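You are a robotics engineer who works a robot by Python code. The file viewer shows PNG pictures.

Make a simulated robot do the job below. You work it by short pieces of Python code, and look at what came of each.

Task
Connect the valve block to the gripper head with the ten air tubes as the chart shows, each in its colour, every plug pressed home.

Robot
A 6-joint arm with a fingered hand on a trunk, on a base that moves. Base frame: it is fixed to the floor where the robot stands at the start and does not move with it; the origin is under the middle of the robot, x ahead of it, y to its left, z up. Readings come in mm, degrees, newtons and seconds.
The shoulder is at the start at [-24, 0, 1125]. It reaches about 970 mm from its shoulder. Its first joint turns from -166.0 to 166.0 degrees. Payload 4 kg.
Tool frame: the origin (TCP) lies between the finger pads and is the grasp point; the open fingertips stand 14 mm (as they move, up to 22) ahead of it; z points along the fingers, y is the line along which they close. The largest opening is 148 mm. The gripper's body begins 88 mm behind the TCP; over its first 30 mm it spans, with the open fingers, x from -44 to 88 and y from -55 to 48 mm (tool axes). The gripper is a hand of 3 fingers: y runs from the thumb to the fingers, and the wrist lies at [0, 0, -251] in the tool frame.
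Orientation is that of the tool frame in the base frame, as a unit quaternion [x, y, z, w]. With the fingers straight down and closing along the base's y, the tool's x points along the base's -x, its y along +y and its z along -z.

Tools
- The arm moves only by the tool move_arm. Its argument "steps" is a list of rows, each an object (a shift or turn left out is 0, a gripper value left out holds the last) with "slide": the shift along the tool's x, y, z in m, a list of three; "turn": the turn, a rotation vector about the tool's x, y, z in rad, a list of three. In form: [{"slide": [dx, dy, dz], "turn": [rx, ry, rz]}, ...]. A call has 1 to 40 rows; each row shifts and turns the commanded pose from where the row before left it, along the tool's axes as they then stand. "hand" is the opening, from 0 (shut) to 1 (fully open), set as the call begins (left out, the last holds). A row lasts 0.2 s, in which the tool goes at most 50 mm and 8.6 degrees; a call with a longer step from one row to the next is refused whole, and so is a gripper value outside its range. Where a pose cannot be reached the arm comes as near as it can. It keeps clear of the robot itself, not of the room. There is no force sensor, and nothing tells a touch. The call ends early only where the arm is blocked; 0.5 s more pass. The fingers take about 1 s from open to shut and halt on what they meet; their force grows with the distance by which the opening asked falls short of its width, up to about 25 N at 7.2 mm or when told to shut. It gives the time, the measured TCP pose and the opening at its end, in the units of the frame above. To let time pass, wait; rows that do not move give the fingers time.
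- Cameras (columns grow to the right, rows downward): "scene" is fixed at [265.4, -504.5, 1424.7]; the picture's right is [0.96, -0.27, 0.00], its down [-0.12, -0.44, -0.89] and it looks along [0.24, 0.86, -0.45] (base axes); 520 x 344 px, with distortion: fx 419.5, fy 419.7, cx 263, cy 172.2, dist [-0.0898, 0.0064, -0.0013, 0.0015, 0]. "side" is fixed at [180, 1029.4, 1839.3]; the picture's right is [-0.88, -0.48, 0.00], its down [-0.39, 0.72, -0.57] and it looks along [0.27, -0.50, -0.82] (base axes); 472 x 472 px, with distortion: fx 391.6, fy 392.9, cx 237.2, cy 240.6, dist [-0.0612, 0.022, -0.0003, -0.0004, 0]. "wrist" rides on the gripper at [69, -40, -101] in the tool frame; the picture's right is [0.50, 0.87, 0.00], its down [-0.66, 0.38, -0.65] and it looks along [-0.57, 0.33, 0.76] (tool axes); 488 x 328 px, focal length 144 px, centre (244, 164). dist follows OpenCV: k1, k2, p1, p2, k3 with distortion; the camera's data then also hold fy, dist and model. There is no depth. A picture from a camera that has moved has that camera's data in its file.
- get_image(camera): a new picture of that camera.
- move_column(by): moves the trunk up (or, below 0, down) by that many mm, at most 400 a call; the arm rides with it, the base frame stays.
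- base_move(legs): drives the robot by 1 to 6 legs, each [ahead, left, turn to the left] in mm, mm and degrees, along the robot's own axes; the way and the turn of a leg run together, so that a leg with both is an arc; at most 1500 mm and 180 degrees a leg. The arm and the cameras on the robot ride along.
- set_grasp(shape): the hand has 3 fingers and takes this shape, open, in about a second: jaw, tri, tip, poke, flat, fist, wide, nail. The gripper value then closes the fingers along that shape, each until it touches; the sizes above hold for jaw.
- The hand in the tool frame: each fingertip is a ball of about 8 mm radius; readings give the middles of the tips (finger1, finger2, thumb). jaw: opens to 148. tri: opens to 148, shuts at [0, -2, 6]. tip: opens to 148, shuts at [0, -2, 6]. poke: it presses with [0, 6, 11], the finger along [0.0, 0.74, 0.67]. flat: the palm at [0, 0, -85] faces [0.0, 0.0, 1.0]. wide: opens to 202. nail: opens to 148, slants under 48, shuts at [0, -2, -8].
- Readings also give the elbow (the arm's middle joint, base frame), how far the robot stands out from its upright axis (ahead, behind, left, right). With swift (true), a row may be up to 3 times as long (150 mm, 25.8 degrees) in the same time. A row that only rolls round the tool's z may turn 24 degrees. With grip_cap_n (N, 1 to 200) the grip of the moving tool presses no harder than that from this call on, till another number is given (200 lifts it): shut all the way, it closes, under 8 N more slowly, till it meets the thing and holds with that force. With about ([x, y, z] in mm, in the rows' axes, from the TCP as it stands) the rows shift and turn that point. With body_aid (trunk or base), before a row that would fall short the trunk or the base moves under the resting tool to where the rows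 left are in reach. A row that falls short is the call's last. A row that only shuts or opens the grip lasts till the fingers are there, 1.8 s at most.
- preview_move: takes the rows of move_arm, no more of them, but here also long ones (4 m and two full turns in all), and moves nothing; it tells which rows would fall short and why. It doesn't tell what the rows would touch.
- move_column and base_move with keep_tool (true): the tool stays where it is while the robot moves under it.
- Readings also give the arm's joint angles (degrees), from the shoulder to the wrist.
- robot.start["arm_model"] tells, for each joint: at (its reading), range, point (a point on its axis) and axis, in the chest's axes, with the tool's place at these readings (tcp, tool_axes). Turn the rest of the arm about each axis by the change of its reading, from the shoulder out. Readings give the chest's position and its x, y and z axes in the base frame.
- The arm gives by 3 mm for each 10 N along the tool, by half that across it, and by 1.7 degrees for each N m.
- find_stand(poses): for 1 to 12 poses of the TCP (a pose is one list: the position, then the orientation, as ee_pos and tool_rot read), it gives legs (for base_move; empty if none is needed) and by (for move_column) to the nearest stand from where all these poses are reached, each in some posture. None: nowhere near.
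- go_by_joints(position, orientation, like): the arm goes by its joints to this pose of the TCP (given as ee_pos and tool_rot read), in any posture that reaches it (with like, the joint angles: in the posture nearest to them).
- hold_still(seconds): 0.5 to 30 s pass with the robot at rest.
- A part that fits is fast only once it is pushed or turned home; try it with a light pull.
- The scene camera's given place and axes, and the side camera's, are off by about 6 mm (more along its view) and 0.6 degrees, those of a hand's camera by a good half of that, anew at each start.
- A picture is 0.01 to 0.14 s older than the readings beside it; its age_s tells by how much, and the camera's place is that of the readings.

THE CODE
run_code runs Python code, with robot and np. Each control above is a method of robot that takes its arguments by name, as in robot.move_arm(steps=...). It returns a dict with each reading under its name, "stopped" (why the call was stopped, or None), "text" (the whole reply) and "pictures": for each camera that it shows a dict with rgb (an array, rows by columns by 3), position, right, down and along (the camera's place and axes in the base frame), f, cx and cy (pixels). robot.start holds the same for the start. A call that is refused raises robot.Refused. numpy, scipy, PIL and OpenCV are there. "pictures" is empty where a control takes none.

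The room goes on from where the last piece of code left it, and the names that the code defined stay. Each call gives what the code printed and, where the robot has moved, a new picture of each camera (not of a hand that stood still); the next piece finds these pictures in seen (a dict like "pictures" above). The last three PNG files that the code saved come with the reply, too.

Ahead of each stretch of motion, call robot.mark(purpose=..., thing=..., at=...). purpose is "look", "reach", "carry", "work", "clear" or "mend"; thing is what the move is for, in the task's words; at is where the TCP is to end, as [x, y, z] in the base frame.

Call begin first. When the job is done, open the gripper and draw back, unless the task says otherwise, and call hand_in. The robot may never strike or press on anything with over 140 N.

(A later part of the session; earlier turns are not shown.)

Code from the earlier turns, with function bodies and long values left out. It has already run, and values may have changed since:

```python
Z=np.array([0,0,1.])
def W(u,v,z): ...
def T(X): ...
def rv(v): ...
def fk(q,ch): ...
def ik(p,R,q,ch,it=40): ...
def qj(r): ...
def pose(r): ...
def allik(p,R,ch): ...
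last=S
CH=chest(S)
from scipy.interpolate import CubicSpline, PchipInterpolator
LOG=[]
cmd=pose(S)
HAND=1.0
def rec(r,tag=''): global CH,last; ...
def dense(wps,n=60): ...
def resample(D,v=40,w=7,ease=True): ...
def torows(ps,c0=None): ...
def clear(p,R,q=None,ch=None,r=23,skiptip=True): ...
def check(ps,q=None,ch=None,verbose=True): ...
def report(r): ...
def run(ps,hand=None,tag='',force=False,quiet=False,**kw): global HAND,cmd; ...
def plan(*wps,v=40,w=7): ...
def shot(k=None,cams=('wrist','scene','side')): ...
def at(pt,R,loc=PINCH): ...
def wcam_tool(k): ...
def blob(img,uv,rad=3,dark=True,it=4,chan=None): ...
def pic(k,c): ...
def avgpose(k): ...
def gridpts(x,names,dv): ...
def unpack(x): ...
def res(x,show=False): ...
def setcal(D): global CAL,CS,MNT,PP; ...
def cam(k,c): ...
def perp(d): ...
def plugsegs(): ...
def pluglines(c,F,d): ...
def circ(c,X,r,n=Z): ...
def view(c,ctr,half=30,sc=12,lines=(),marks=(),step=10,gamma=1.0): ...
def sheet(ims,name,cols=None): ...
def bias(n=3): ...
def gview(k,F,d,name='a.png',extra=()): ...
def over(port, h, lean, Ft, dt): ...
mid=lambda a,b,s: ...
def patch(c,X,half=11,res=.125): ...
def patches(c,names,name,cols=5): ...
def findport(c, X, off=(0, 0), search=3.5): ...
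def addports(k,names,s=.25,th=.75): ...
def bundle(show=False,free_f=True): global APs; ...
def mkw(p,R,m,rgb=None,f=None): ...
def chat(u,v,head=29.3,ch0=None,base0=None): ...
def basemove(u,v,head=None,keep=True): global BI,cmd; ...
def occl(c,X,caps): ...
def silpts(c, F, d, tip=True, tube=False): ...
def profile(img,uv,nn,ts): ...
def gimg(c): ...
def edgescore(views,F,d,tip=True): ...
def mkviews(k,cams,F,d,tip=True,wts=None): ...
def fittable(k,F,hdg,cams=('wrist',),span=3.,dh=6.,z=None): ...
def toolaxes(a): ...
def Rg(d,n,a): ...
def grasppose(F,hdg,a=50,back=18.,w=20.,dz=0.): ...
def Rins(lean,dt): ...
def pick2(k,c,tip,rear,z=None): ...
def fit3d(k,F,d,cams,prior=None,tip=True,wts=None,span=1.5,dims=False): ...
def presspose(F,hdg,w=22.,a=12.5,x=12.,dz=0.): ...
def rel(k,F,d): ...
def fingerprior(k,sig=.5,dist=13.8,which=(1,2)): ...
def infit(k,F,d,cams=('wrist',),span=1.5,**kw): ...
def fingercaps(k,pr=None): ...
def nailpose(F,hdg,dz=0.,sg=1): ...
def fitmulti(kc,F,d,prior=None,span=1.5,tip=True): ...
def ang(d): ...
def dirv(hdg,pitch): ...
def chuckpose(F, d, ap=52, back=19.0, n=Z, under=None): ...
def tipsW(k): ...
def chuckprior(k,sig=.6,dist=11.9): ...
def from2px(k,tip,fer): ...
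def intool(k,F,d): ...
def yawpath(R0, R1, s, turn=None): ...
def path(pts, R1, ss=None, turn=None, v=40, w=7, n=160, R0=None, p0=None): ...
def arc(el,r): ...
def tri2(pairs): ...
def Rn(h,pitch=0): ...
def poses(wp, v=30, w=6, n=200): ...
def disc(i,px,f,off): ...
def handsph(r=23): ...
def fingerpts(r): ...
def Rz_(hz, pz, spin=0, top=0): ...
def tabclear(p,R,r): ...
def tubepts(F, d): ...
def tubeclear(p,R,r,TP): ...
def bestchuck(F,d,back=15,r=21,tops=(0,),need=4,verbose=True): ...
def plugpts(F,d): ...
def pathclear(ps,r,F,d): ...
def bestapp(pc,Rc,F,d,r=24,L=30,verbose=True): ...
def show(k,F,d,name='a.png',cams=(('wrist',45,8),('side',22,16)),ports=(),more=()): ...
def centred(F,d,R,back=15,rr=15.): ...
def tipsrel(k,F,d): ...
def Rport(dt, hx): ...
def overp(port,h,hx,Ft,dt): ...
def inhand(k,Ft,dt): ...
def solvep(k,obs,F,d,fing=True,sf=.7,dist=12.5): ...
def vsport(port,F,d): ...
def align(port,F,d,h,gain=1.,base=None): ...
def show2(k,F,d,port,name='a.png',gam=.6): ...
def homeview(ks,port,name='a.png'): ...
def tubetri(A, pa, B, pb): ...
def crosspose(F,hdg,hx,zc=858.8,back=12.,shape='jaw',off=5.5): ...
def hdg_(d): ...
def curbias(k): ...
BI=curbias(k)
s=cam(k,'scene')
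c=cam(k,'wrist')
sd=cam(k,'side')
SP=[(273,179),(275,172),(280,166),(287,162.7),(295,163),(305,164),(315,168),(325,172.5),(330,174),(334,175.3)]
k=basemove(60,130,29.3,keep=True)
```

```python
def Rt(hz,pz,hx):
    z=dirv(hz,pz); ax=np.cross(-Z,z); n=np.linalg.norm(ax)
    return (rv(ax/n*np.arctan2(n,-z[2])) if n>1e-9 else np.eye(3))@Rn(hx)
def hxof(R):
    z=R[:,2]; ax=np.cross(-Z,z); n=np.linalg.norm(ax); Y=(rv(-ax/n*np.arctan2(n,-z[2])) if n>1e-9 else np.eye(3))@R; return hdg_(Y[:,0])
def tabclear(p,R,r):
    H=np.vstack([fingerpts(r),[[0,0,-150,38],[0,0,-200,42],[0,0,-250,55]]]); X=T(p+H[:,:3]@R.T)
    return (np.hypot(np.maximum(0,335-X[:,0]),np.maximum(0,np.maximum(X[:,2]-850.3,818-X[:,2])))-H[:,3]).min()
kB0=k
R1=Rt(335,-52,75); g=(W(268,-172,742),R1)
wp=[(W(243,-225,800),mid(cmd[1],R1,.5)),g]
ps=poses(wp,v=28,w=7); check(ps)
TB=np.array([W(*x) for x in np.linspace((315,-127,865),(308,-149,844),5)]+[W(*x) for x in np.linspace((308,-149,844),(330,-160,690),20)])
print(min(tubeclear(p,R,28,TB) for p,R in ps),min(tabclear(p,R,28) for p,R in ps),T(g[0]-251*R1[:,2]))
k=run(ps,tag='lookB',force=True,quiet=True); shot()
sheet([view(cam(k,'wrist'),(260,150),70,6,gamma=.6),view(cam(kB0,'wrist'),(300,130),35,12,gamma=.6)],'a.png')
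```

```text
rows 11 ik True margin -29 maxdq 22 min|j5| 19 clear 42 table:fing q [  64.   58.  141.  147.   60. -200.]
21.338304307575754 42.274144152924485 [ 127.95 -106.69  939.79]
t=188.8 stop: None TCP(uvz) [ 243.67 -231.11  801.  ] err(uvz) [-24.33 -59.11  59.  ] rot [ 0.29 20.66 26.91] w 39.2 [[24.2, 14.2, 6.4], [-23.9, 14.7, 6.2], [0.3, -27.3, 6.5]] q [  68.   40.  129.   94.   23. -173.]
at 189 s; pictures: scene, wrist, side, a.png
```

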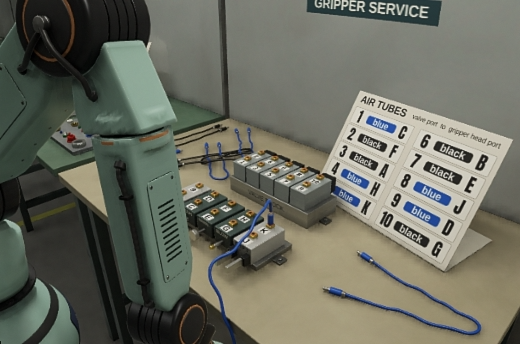

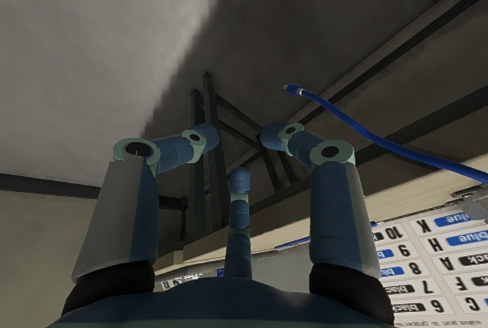

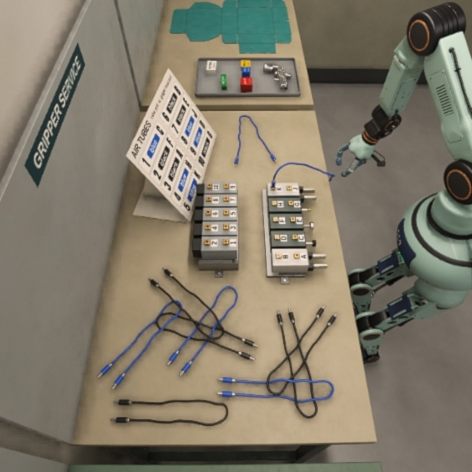

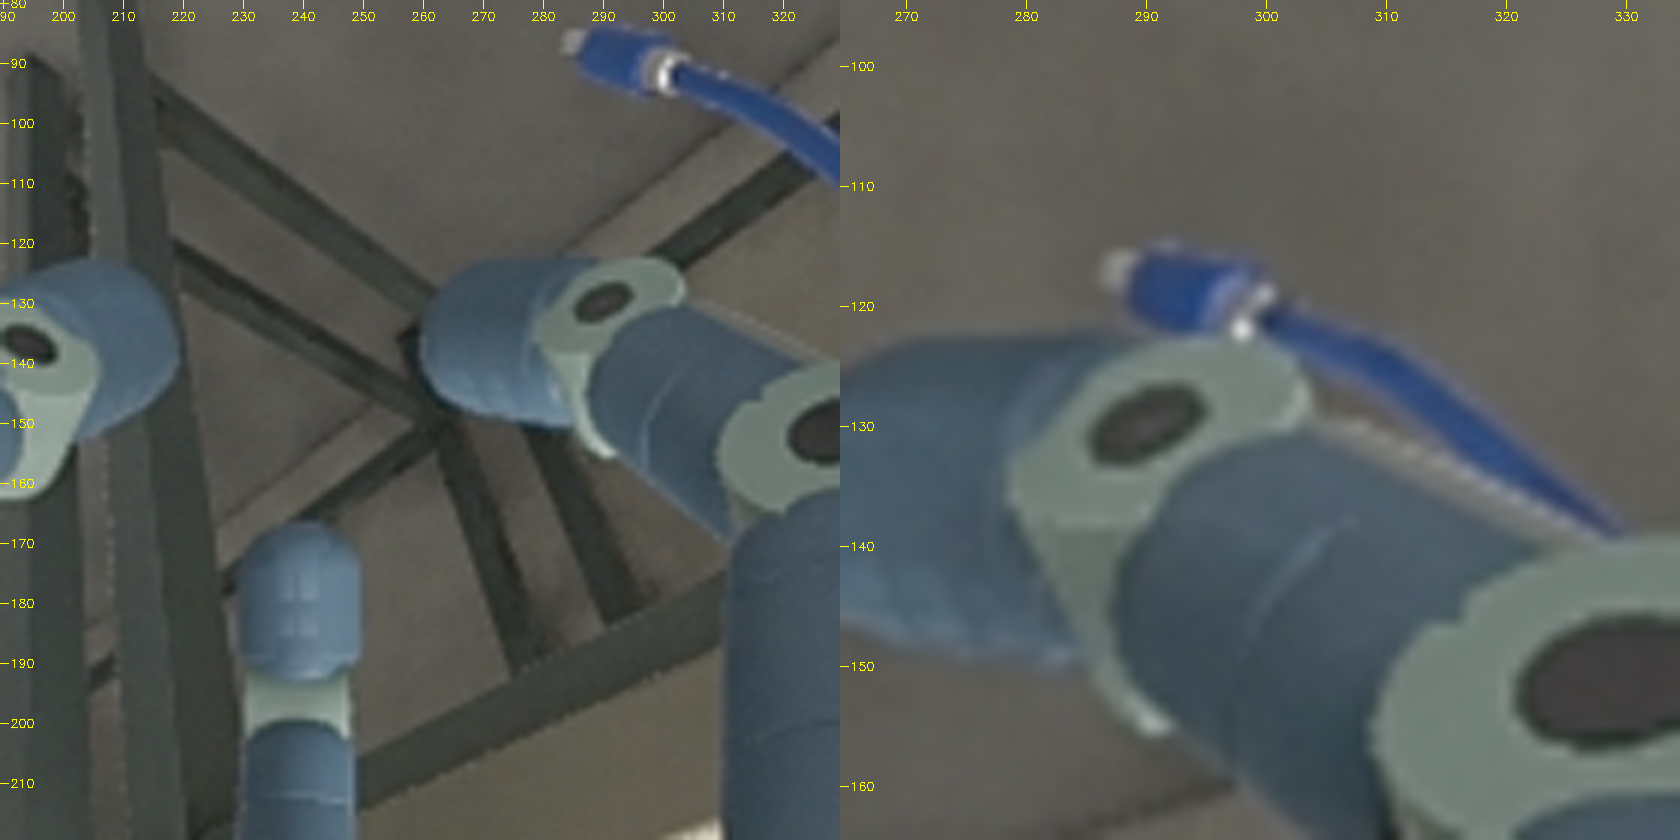

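```python
print(last['text'][:900])
cmd=(avgpose(k)[0]-BI,avgpose(k)[1]); LOG[k]['cmd']=cmd
def run(ps,hand=None,tag='',force=False,quiet=False,**kw):
    global cmd,HAND
    ok,md,cl,q=check(ps,verbose=not quiet)
    if not ok or md>32 or (not force and cl[0]<0): raise RuntimeError('path not ok %s %s %s %s'%(ok,md,cl,q.round()))
    for i in range(0,len(ps),40):
        seg=ps[i:i+40]; args=dict(steps=torows(seg),**kw)
        if hand is not None: args['hand']=float(hand); HAND=hand
        r=robot.move_arm(**args); cmd=(seg[-1][0].copy(),seg[-1][1].copy()); k=rec(r,tag)
        if r['stopped'] or np.linalg.norm(np.array(r['ee_pos'])-cmd[0])>16:
            report(r); print(r['text']); cmd=(pose(r)[0]-BI,pose(r)[1]); raise RuntimeError('stopped')
    report(r); return k
c0=cam(kB0,'wrist'); c=cam(k,'wrist'); s=cam(k,'scene')
F,d=solvep(k,[('wrist','fer',(299.8,91.7)),('wrist','front',(289.5,88)),('wrist','tip',(285,86.5)),((kB0,'wrist'),'fer',(298.3,120.6)),((kB0,'wrist'),'front',(291,118.5)),((kB0,'wrist'),'tip',(287.6,117.4))],W(335,-170,660),W(.23,-.38,-.86),fing=False); print(T(F),ang(d))
F,d=fitmulti([(k,'wrist'),(kB0,'wrist')],F,d); print(T(F),ang(d))
sheet([view(x,x.proj(F-12*d),20,15,pluglines(x,F,d),gamma=.6) for x in (c,c0)]+[view(s,(235,270),72,4,gamma=.8,step=20),view(c,(385,140),100,3,gamma=.7,step=20)],'a.png',2)
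```

```text
time: 188.8
ee_pos: [325.6, -82.3, 801.0]
tool_rot: [0.396, 0.905, 0.111, 0.113]
grip_width: 39.2
shape: jaw
fingertips: [[24.2, 14.2, 6.4], [-23.9, 14.7, 6.2], [0.3, -27.3, 6.5]]
joint angles: [67.9, 39.7, 0.0, 129.2, 94.1, 22.6, -172.9]
elbow: [207.4, -21.9, 1371.2]
out of reach, approached as far as the arm can: row 6 (row 6: joint 6 at its end (1 is at the shoulder); short by 16.0 mm and 7.0 degrees)
joints allow a turn about the tool's z of: [340.0, 0.0]
trunk travel left (down, up): [-275.0, 42.0]
robot x, y, heading: [-5.9, 138.4, 29.2]
stands out: [260.0, 278.0, 364.0, 410.0]
chest position: [-55.0, 112.9, 1129.5]
chest axes: [[0.8632, 0.4872, -0.1323], [-0.4915, 0.8709, 0.0], [0.1152, 0.065, 0.9912]]
res [ 0.  -0.2  0.1  0.1  0.2  0.1 -0.   0.2 -0.3 -0.3 -0.1 -0.1]
[ 327.8  -173.95  673.18] hdg 300.9 pitch -71.5
[ 327.75 -174.49  676.14] hdg 321.6 pitch -65.5
at 189 s; pictures: a.png
```

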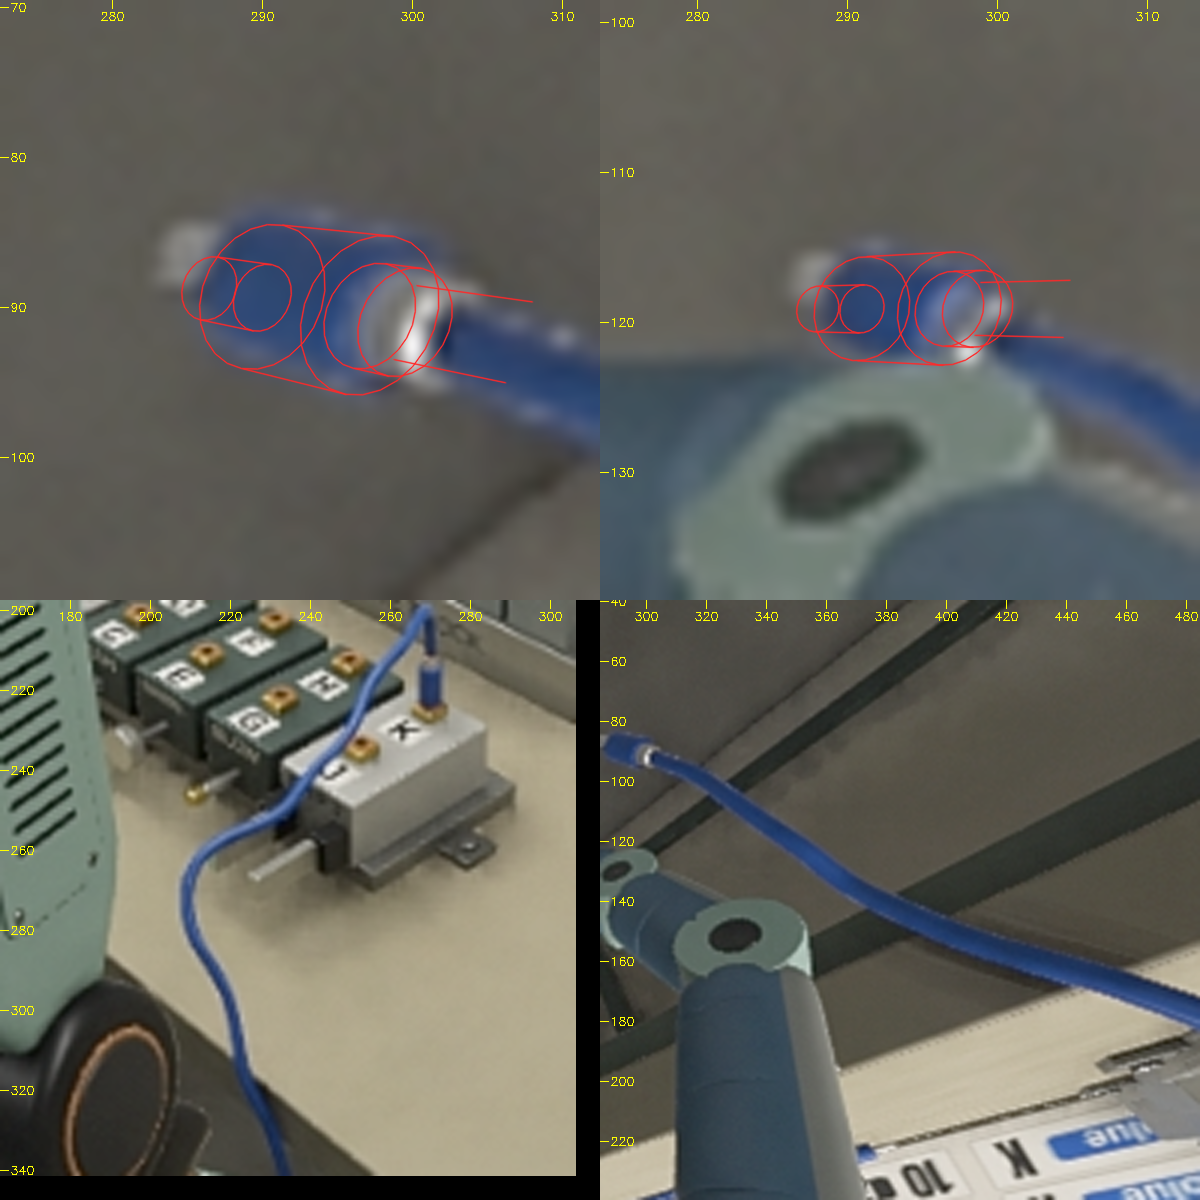

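```python
FB,dB=solvep(k,[('wrist','fer',(299.8,91.7)),('wrist','front',(289.5,88)),('wrist','tip',(285,86.5)),((kB0,'wrist'),'fer',(298.3,120.6)),((kB0,'wrist'),'front',(291,118.5)),((kB0,'wrist'),'tip',(287.6,117.4))],W(335,-170,660),W(.23,-.38,-.86),fing=False)
WP=[(302,92.5),(315,97),(330,108),(350,123),(370,137),(400,151),(430,162),(460,171),(484,178)]
SPl=[(268,199),(261,211),(253,224),(243,239),(233,251),(220,257),(211,264),(209,275),(214,286),(220,300),(222,314),(228,328),(233,341)]
Ta=tubetri(c,WP[3:],s,SPl+[(240,356),(246,372)])
Tb=tubetri(c,WP[:4],c0,[(300,121),(310,125),(320,133),(328,139),(357,165),(385,174)])
Tc=tubetri(s,SPl[1:8],cam(k,'side'),SP)
```

```text
res [ 0.  -0.2  0.1  0.1  0.2  0.1 -0.   0.2 -0.3 -0.3 -0.1 -0.1]
(350, 123) [ 328. -148.  780.] 2.5
(370, 137) [ 328. -145.  804.] 0.3
(400, 151) [ 326. -137.  826.] 0.2
(430, 162) [ 324. -131.  842.] 0.3
(460, 171) [ 324. -124.  853.] 0.1
(484, 178) [ 326. -119.  861.] 0.3
(302, 92.5) [ 254. -168.  780.] 26.2
(315, 97) [ 266. -162.  780.] 20.2
(330, 108) [ 289. -157.  780.] 9.9
(350, 123) [ 317. -150.  786.] 0.3
(261, 211) [478. -65. 986.] 0.1
(253, 224) [448. -74. 974.] 0.1
(243, 239) [417. -79. 958.] 0.1
(233, 251) [391. -79. 943.] 0.1
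(220, 257) [367. -70. 938.] 0.1
(211, 264) [347. -68. 931.] 0.1
(209, 275) [334. -77. 919.] 0.0
at 189 s; pictures: none, as the robot has not moved
```

```python
TB=np.array([W(*x) for x in [(478,-65,986),(448,-74,974),(417,-79,958),(391,-79,943),(367,-70,938),(347,-68,931),(334,-77,919),(328,-100,890),(326,-119,861),(324,-131,842),(326,-137,826),(326,-145,804),(324,-150,780)]]+[FB-dB*60,FB-dB*31])
def densify(P,st=5):
    P=np.array(P); t=np.r_[0,np.cumsum(np.linalg.norm(np.diff(P,axis=0),axis=1))]; tt=np.arange(0,t[-1],st); return np.stack([np.interp(tt,t,P[:,i]) for i in range(3)],1)
TB=densify(TB)
def posik(p,q,ch):
    q=np.array(q,float)
    for i in range(50):
        pp,RR,pts,axs=fk(q,ch); e=p-pp
        if np.linalg.norm(e)<.02: break
        J=np.cross(axs,pp-pts).T[:,:3]; q[:3]+=np.degrees(np.linalg.solve(J.T@J+25*np.eye(3),J.T@e))
    return q,RR
def jpath(pts,q1,R1,n,ss=None):
    # TCP along pts, wrist joints blended from the present ones to q1
    q0=ik(cmd[0],cmd[1],qj(last),CH)[0]; P=T(np.array([cmd[0]]+list(pts))); t=np.r_[0,np.cumsum(np.linalg.norm(np.diff(P,axis=0),axis=1)+15)]
    w=np.r_[.5,np.ones(n-3),.6,.25]; s=np.cumsum(w)/w.sum(); Q=PchipInterpolator(t/t[-1],P)(s); sw=s if ss is None else PchipInterpolator(t/t[-1],np.r_[0,ss])(s); out=[]; q=q0.copy(); qs=[]
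    for x,a in zip(Q,sw):
        q[3:]=q0[3:]+(q1[3:]-q0[3:])*a; q,R=posik(W(*x),q,CH); out.append((W(*x),R)); qs.append(q.copy())
    out[-1]=(out[-1][0],R1); return out,np.array(qs)
for hz,pz,hx in [(340,-55,75),(340,-55,95),(335,-58,95),(345,-58,100),(335,-52,100)]:
    R=Rt(hz,pz,hx); p=centred(FB,dB,R,16); dt_=R.T@dB
    print(hz,pz,hx,"a' %.0f az %.0f"%(np.degrees(np.arcsin(dt_[2])),np.degrees(np.arctan2(dt_[1],dt_[0]))%360),'tab %.0f tube %.0f'%(tabclear(p,R,24),tubeclear(p,R,24,TB)),[q.round() for q in allik(p,R,CH)],T(p-251*R[:,2]).round())
```

```text
340 -55 75 a' 67 az 245 tab 35 tube 13 [array([ 54.,  63., 132., 150.,  54., 168.]), array([ 54.,  63., 132., -30., -54., -12.])] [ 186. -119.  899.]
340 -55 95 a' 67 az 265 tab 35 tube 14 [array([ 54.,  63., 132., -30., -54., -32.]), array([ 54.,  63., 132., 150.,  54., 148.])] [ 186. -119.  899.]
335 -58 95 a' 71 az 268 tab 27 tube 8 [array([ 51.,  61., 132., -24., -50., -33.]), array([ 51.,  61., 132., 156.,  50., 147.])] [ 201. -112.  906.]
345 -58 100 a' 68 az 260 tab 31 tube 11 [array([ 55.,  61., 130., 145.,  48., 148.]), array([ 55.,  61., 130., -35., -48., -32.])] [ 193. -134.  906.]
335 -52 100 a' 65 az 280 tab 39 tube 13 [array([ 53.,  64., 133., -25., -60., -41.]), array([ 53.,  64., 133., 155.,  60., 139.])] [ 181. -103.  891.]
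at 189 s; pictures: none, as the robot has not moved
```

```python
def bestapp(pc,Rc,F,d,TP,r=24,L=30,verbose=True,tab=True):
    PLp=plugpts(F,d); res=[]
    for h in range(0,360,15):
        for pt in range(-10,91,10):
            a=dirv(h,pt); qs=[pc+BI+a*t for t in np.arange(4,L+1,4)]
            c3=[min(tabclear(q,Rc,r) for q in qs) if tab else 99,min(tubeclear(q,Rc,r,TP) for q in qs),min(tubeclear(q,Rc,r,PLp)-3.5 for q in qs)]
            res.append((min(c3)+.02*min(tubeclear(qs[-1],Rc,r,np.vstack([PLp,TP])),20),h,pt,*c3))
    res.sort(reverse=True)
    if verbose: print(np.round(res[:3],1))
    return dirv(res[0][1],res[0][2])
BI=W(1.5,0,-2.3)
Rc=Rt(335,-56,102); pc=centred(FB,dB,Rc,16)-BI; a=bestapp(pc,Rc,FB,dB,TB,r=27,L=32)
pre=pc+a*32; q1=[q for q in allik(pre,Rc,CH) if q[4]<0][0]; print(q1.round(),T(pre))
ps,qs=jpath([W(250,-205,765),pre+W(-22,-4,22),pre],q1,Rc,16,ss=[.5,.92,1]); check(ps); print(qs[:,3:].round().T)
print([round(tubeclear(p,R,28,np.vstack([TB,plugpts(FB,dB)]))) for p,R in ps],min(tabclear(p,R,28) for p,R in ps))
rows=torows(ps); print(max(np.degrees(np.linalg.norm(r['turn'])) for r in rows))
print(robot.preview_move(steps=rows)['text'][-600:])
```

```text
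[[ 11.1 135.   70.   23.3  12.2  10.8]
 [ 11.  120.   70.   21.7  11.9  10.7]
 [ 10.  135.   80.   19.6  10.9   9.8]]
[ 53.  57. 138. -25. -54. -41.] [ 312.44 -160.64  725.68]
rows 16 ik True margin 5 maxdq 14 min|j5| 2 clear 4 table:fing q [ 53.  57. 138. -25. -54. -41.]
[[  86.   73.   61.   49.   38.   28.   18.    8.   -2.   -9.  -15.  -19.  -22.  -24.  -25.  -25.]
 [  18.   10.    2.   -6.  -13.  -19.  -26.  -32.  -38.  -43.  -47.  -49.  -52.  -53.  -54.  -54.]
 [-165. -150. -136. -123. -111. -100.  -89.  -78.  -68.  -59.  -53.  -49.  -45.  -42.  -42.  -41.]]
[75, 69, 62, 52, 40, 33, 30, 29, 29, 20, 14, 11, 9, 11, 13, 13] 18.064107053439432
8.92176647346184
every row is in reach
fingertips at the last pose, as now bent (base frame): [[351.0, 45.0, 716.0], [378.0, 8.0, 732.0], [339.0, -1.0, 705.0]]
at 189 s; pictures: scene, wrist, side
```

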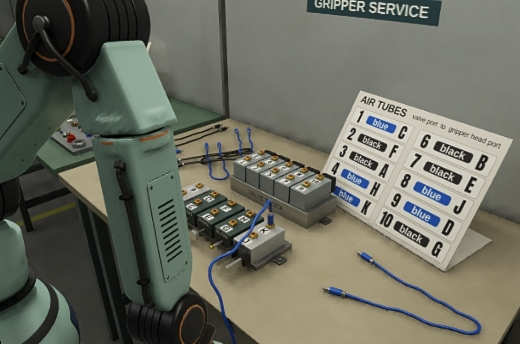

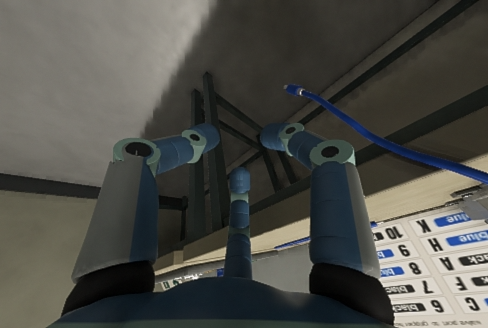

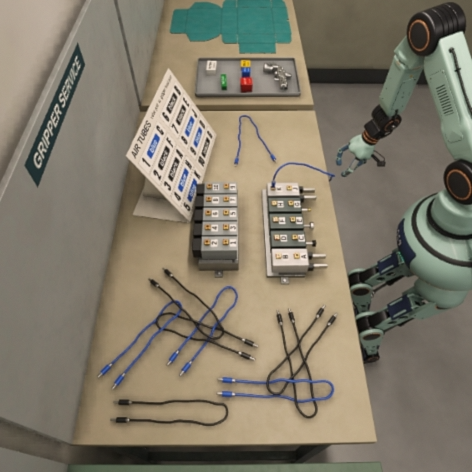

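```python
pre=pc+a*32+W(-7,0,2); q1=[q for q in allik(pre,Rc,CH) if q[4]<0][0]
ps,qs=jpath([W(250,-205,765),pre+W(-20,-4,20),pre],q1,Rc,18,ss=[.5,.92,1]); assert max(np.degrees(np.linalg.norm(r['turn'])) for r in torows(ps))<8.5
kB1=k
k=run(ps,hand=34/148,tag='preB',force=True); shot()
show(k,FB,dB,cams=(('wrist',45,10),))
```

```text
rows 18 ik True margin 5 maxdq 12 min|j5| 2 clear 10 table:fing q [ 54.  57. 138. -26. -54. -42.]
t=192.7 stop: None TCP(uvz) [ 308.19 -158.84  726.3 ] err(uvz) [ 2.75  1.8  -1.38] rot [-0.09  0.07 -0.12] w 33.6 [[22.5, 12.7, 6.2], [-22.3, 12.0, 5.7], [0.4, -25.6, 7.0]] q [ 53.  57. 138. -25. -54. -42.]
at 193 s; pictures: scene, wrist, side, a.png
```

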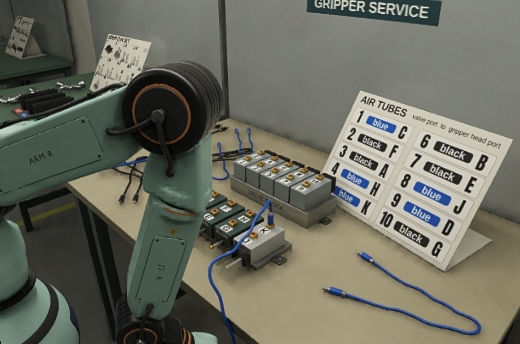

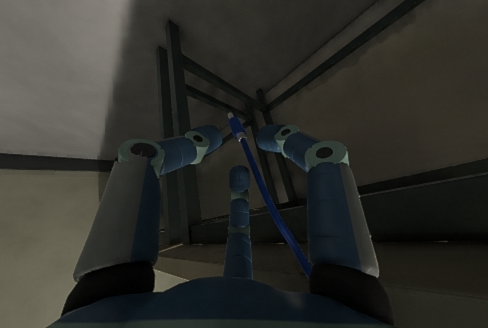

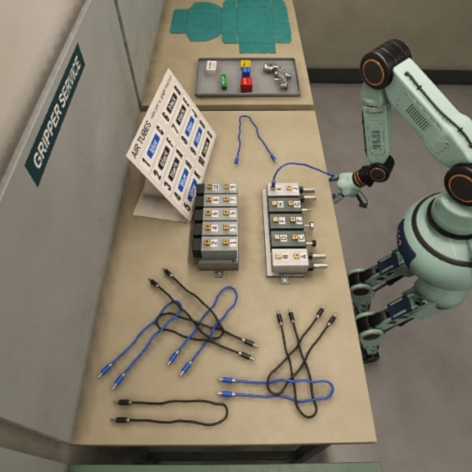

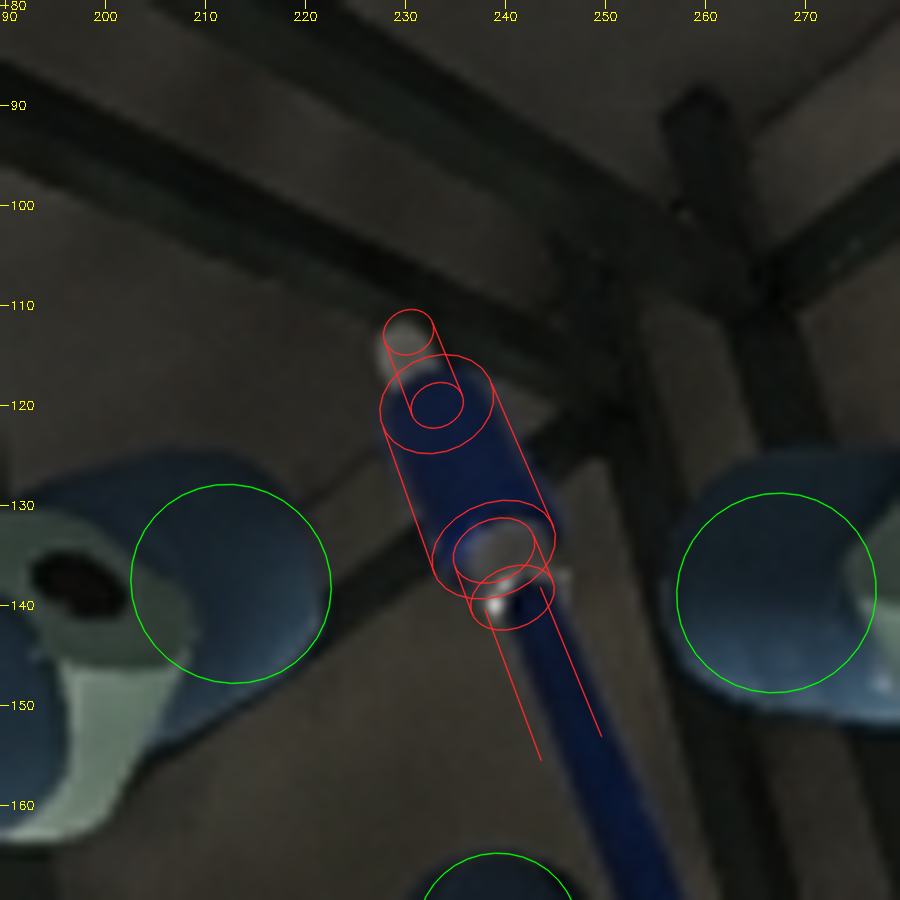

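```python
FB,dB=solvep(k,[('wrist','fer',(241,137)),('wrist','front',(233,120.7)),('wrist','tip',(229.7,113.8)),((kB1,'wrist'),'fer',(299.8,91.7)),((kB1,'wrist'),'front',(289.5,88)),((kB1,'wrist'),'tip',(285,86.5)),((kB0,'wrist'),'fer',(298.3,120.6),1.),((kB0,'wrist'),'tip',(287.6,117.4),1.)],FB,dB,fing=False); print(T(FB),ang(dB))
BI=curbias(k); print(T(BI)); kB2=k
pc=centred(FB,dB,Rc,15.5)-BI
ps=poses([(pc+a*16,Rc),(pc,Rc)],v=10); print(min(tubeclear(p+BI,R,25,np.vstack([TB])) for p,R in ps),min(tubeclear(p+BI,R,25,plugpts(FB,dB))-3.5 for p,R in ps))
k=run(ps,tag='atB',force=True,quiet=True); shot(); tipsrel(k,FB,dB); print(T(curbias(k))); show(k,FB,dB,cams=(('wrist',45,10),))
```

```text
res [-1.   0.3  0.  -0.3  0.1 -0.9  1.3 -0.1  0.1  0.6 -0.4  0.6  0.4  0.3 -0.3 -0.1]
[ 327.54 -174.14  673.86] hdg 295.2 pitch -70.6
[ 2.5   2.04 -2.08]
9.666586054559982 8.391847564152062
t=194.0 stop: None TCP(uvz) [ 321.94 -168.05  692.3 ] err(uvz) [ 2.7   2.21 -3.2 ] rot [-0.09  0.07 -0.12] w 33.6 [[22.5, 12.7, 6.2], [-22.3, 12.0, 5.7], [0.4, -25.6, 7.0]] q [ 51.  62. 132. -24. -54. -41.]
tips: dist to axis [26.2 23.8 23.7] along [-18.5 -19.7  -3.8]
[ 2.75  2.67 -3.4 ]
at 194 s; pictures: scene, wrist, side, a.png
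```

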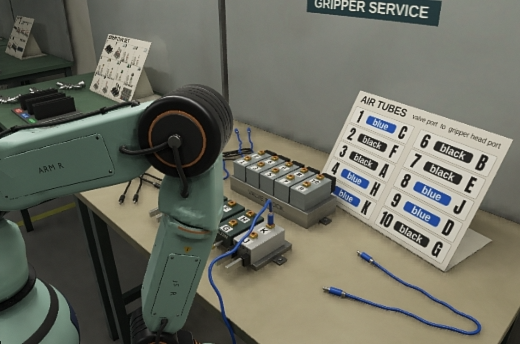

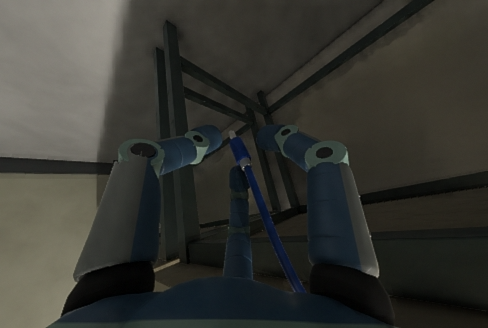

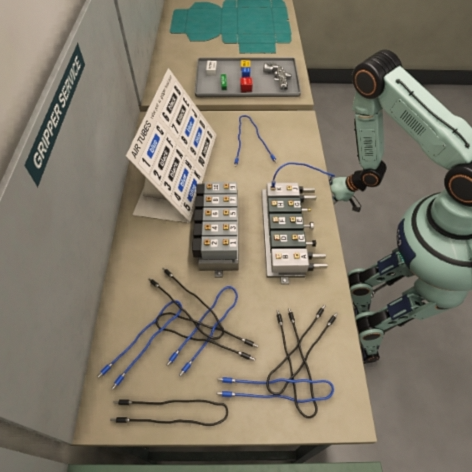

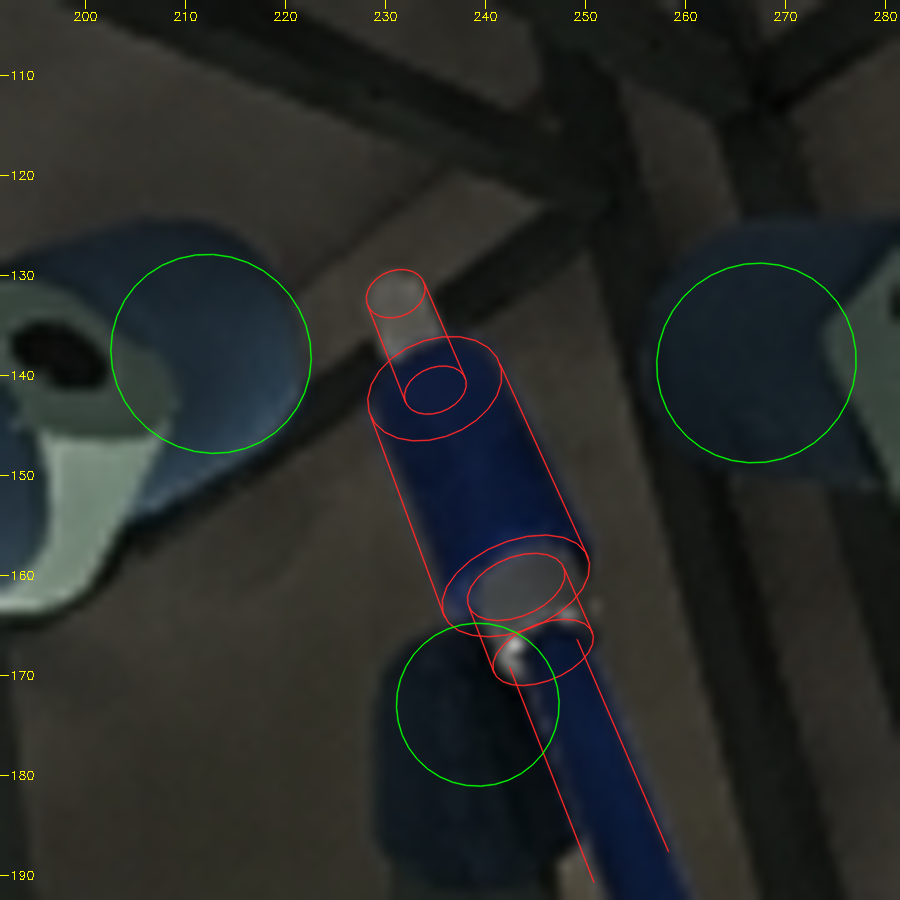

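```python
p,R=cmd; p=p+W(-.3,-.6,1.4)
k=run([(p,R)]*7,hand=0,tag='chuckB',force=True,quiet=True,grip_cap_n=5); shot(); tipsrel(k,FB,dB); show(k,FB,dB,cams=(('wrist',45,10),))
Ft,dt=intool(k,FB,dB)
```

```text
t=195.6 stop: None TCP(uvz) [ 321.01 -167.87  693.  ] err(uvz) [ 2.07  2.99 -3.9 ] rot [-0.09  0.07 -0.12] w 10.2 [[10.8, 6.4, 6.0], [-12.2, 7.2, 6.4], [0.1, -10.9, 5.0]] q [ 52.  62. 133. -24. -54. -41.]
tips: dist to axis [12.2 13.  11.6] along [-17.8 -18.2 -12.4]
in tool F [-0.06 -4.82 20.88] d [ 0.02 -0.38  0.93] a' 68 az -86
at 196 s; pictures: scene, wrist, side, a.png
```

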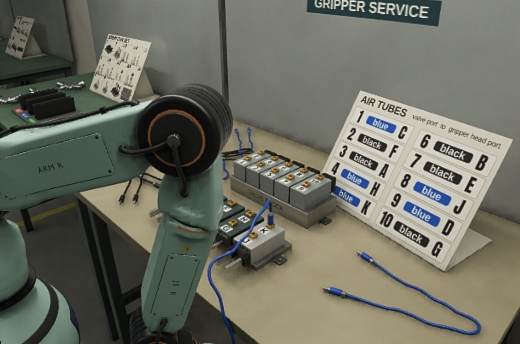

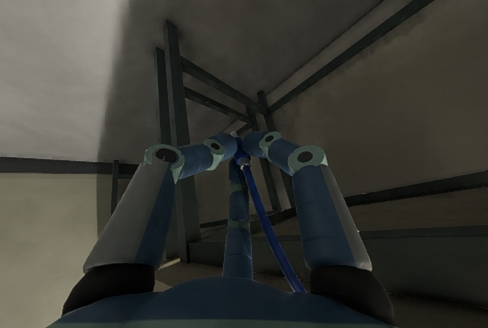

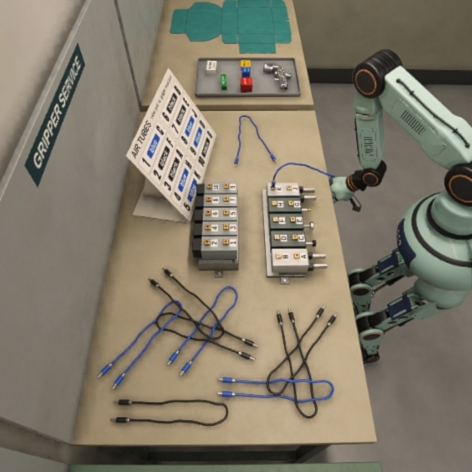

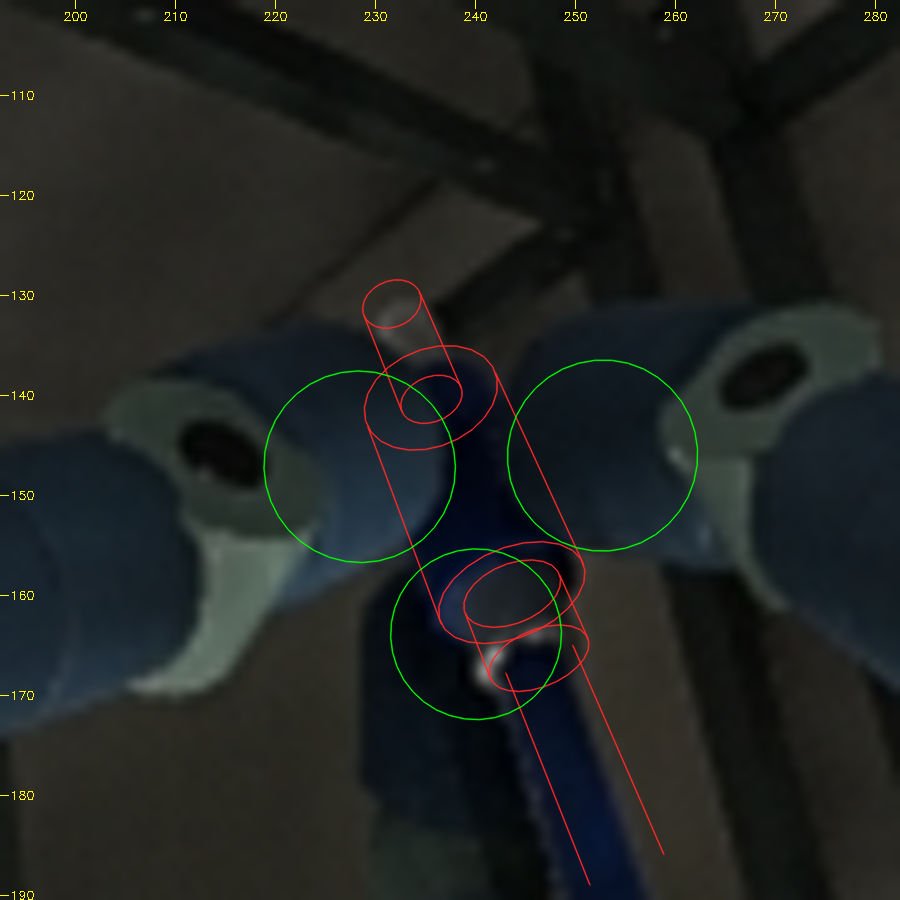

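```python
print(list(PP))
F,d=solvep(k,[('wrist','fer',(244,163.5)),('wrist','tip',(232.8,132.8))],FB,dB); Ft,dt=intool(k,F,d)
BI=W(1.0,1.0,-2.3)
for hx in (180,200,215,235): 
    g=overp('5',12,hx,Ft,dt); print(hx,T(g[0]).round(),[q.round() for q in allik(*g,CH)])
```

```text
['1', '2', '3', '4', '5', '6', '7', '8', '9', '10', 'A', 'B', 'C', 'D', 'E', 'F', 'G', 'H', 'J', 'K']
res [ 0.3 -0.2  0.2 -0.   0.6 -0.1 -0.5 -0.1]
in tool F [-1.25 -3.56 21.21] d [-0.   -0.31  0.95] a' 72 az -91
180 [684.  92. 999.] [array([  10.,   45.,   58.,   20.,   74., -106.]), array([  10.,   45.,   58., -160.,  -74.,   74.])]
200 [685.  91. 999.] [array([   9.,   51.,   45.,   17.,   85., -122.]), array([   9.,   51.,   45., -163.,  -85.,   58.])]
215 [686.  92. 999.] [array([   8.,   57.,   34.,   14.,   94., -134.]), array([   8.,   57.,   34., -166.,  -94.,   46.])]
235 [687.  92. 999.] []
at 196 s; pictures: none, as the robot has not moved
```

```python
g=overp('5',12,208,Ft,dt); q1=[q for q in allik(*g,CH) if q[4]>0][0]
ps,qs=jpath([W(285,-175,750),W(268,-185,870),W(340,-195,985),W(500,-170,1040),W(635,-35,1045),g[0]+W(-10,-22,24),g[0]],q1,g[1],34,ss=[.04,.22,.42,.64,.86,.98,1]); check(ps)
rows=torows(ps); print(max(np.degrees(np.linalg.norm(r['turn'])) for r in rows),max(1000*np.linalg.norm(r['slide']) for r in rows))
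for (p,R),q in list(zip(ps,qs))[::3]: print(T(p).round(),ang(R@dt),round(hxof(R)),q.round(),round(tabclear(p,R,14)))
```

```text
rows 34 ik True margin 0 maxdq 6 min|j5| 1 clear 11 table:fing q [   9.   54.   40.   16.   90. -128.]
5.659811983517083 29.55951661887337
[ 311. -172.  706.] hdg 302.6 pitch -68.1 101 [ 53.  60. 134. -25. -53. -42.] 35
[ 280. -177.  769.] hdg 286.7 pitch -68.1 103 [ 56.  47. 142. -23. -45. -46.] 32
[ 269. -183.  847.] hdg 269.8 pitch -63.7 112 [ 54.  29. 147. -18. -27. -57.] 43
[ 284. -190.  922.] hdg 266.4 pitch -58.4 122 [ 51.  14. 145. -13. -10. -67.] 69
[ 338. -195.  983.] hdg 269.3 pitch -55.8 132 [ 45.   7. 136.  -8.   6. -77.] 113
[ 407. -189. 1018.] hdg 272.3 pitch -57.4 142 [ 39.   9. 123.  -4.  21. -87.] 149
[ 487. -174. 1039.] hdg 276.1 pitch -61.2 153 [ 33.  15. 106.   0.  36. -95.] 170
[ 553. -138. 1043.] hdg 278.9 pitch -67.0 164 [  28.   23.   91.    4.   49. -104.] 176
[ 611.  -73. 1045.] hdg 284.7 pitch -73.7 177 [  22.   31.   76.    8.   63. -112.] 179
[ 649.   -4. 1043.] hdg 291.1 pitch -80.9 190 [  16.   39.   62.   11.   75. -120.] 176
[ 675.   67. 1024.] hdg 299.0 pitch -87.8 204 [  11.   48.   47.   15.   87. -126.] 156
[686.  91. 999.] hdg 36.4 pitch -90.0 208 [   9.   54.   40.   16.   90. -128.] 130
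at 196 s; pictures: none, as the robot has not moved
```

```python
ps,qs=jpath([W(288,-190,750),W(274,-215,870),W(345,-215,985),W(500,-170,1040),W(635,-35,1045),g[0]+W(-10,-22,24),g[0]],q1,g[1],32,ss=[.05,.25,.44,.64,.86,.98,1])
robot.mark(purpose='carry',thing='blue tube plug to valve port 5',at=[float(x) for x in g[0]])
k=run(ps,tag='hover5',force=True); shot()
F,d=inhand(k,Ft,dt); vsport('5',F,d); show2(k,F,d,'5')
```

```text
rows 32 ik True margin 5 maxdq 7 min|j5| 2 clear 10 table:fing q [   9.   54.   40.   16.   90. -128.]
t=202.4 stop: None TCP(uvz) [688.98  93.26 997.3 ] err(uvz) [ 3.14  1.76 -1.69] rot [ 0.24 -0.3  -0.23] w 9.3 [[11.2, 4.6, 5.5], [-11.1, 6.9, 6.3], [0.1, -10.9, 5.0]] q [   9.   55.   39.   16.   90. -128.]
tip end - port (uvz) [ 1.8  0.5 12.2] tilt uv deg [0.2 0.1]
at 202 s; pictures: scene, wrist, side, a.png
```

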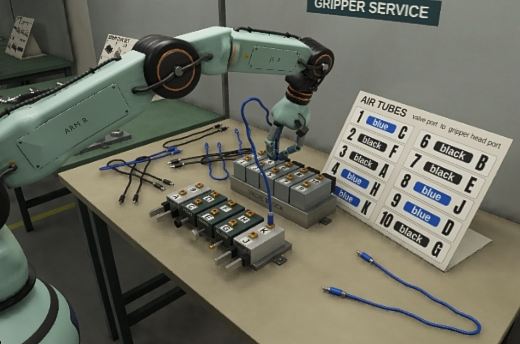

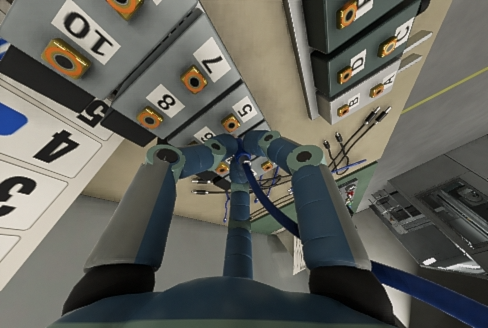

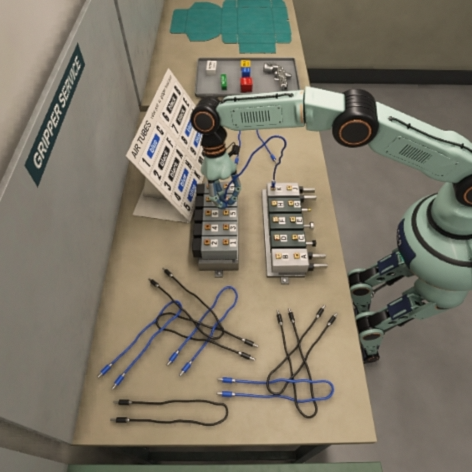

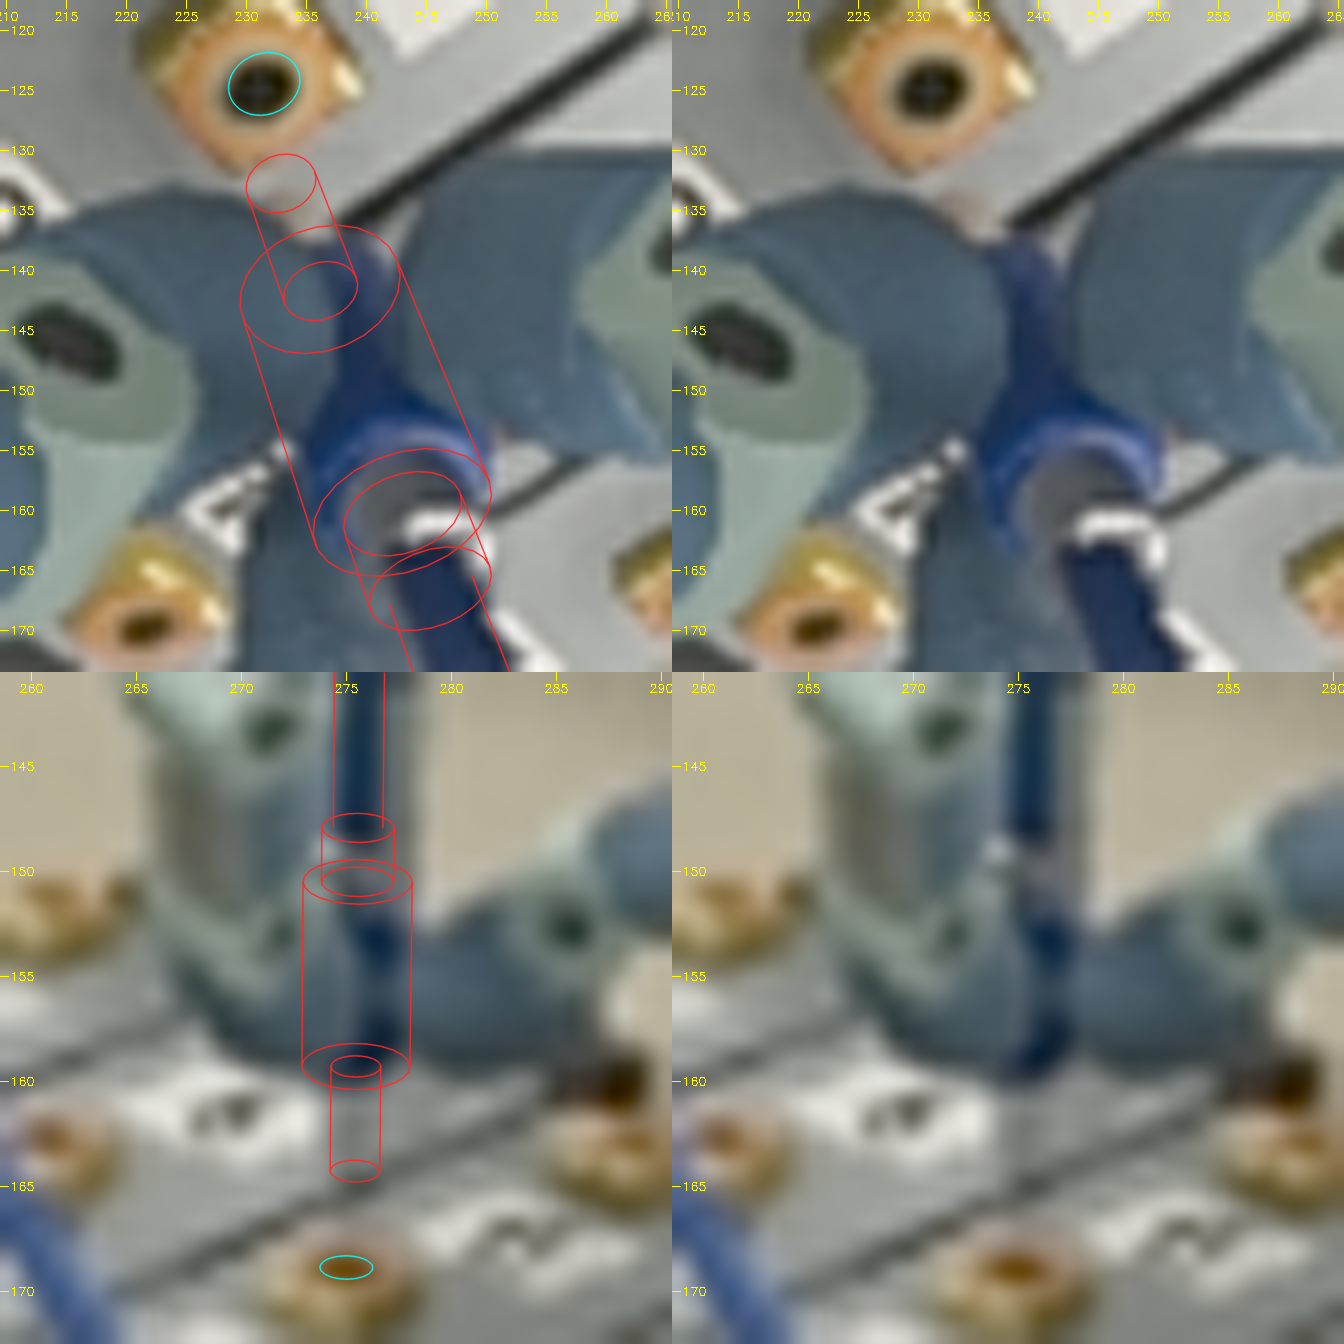

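```python
F,d=solvep(k,[('wrist','front',(235.7,142.2)),('wrist','rear',(242.9,158.1)),('wrist','end',(245.2,163.7)),('scene','front',(275.1,159.4),(.25,.5)),('scene','end',(275.3,148.5),(.3,.6))],F,d)
vsport('5',F,d); Ft,dt=intool(k,F,d); tipsrel(k,F,d)
g=align('5',F,d,2.5)
robot.mark(purpose='work',thing='blue tube plug into valve port 5',at=[float(x) for x in g[0]-Z*17])
ps=plan(g,v=5,w=3); print(check(ps)); show2(k,F,d,'5')
```

```text
res [ 0.4 -0.1  0.1  0.1  0.3 -0.1  0.7  0.1  0.9  0.4  0.1 -0.5  0.3 -0.5]
tip end - port (uvz) [ 3.6  3.  11. ] tilt uv deg [4.2 5.2]
in tool F [-2.63 -3.2  22.69] d [-0.11 -0.27  0.96] a' 73 az -112
tips: dist to axis [12.1 11.7 12.2] along [-20.  -17.5 -15.2]
rows 4 ik True margin 18 maxdq 4 min|j5| 91 clear 51 valve:fing q [   7.   60.   29.   10.   97. -124.]
(np.True_, np.float64(4.145164355695101), (np.float64(50.91811868650325), 'valve:fing'), array([   6.84,   59.87,   29.37,   10.19,   97.27, -123.73]))
at 202 s; pictures: a.png
```

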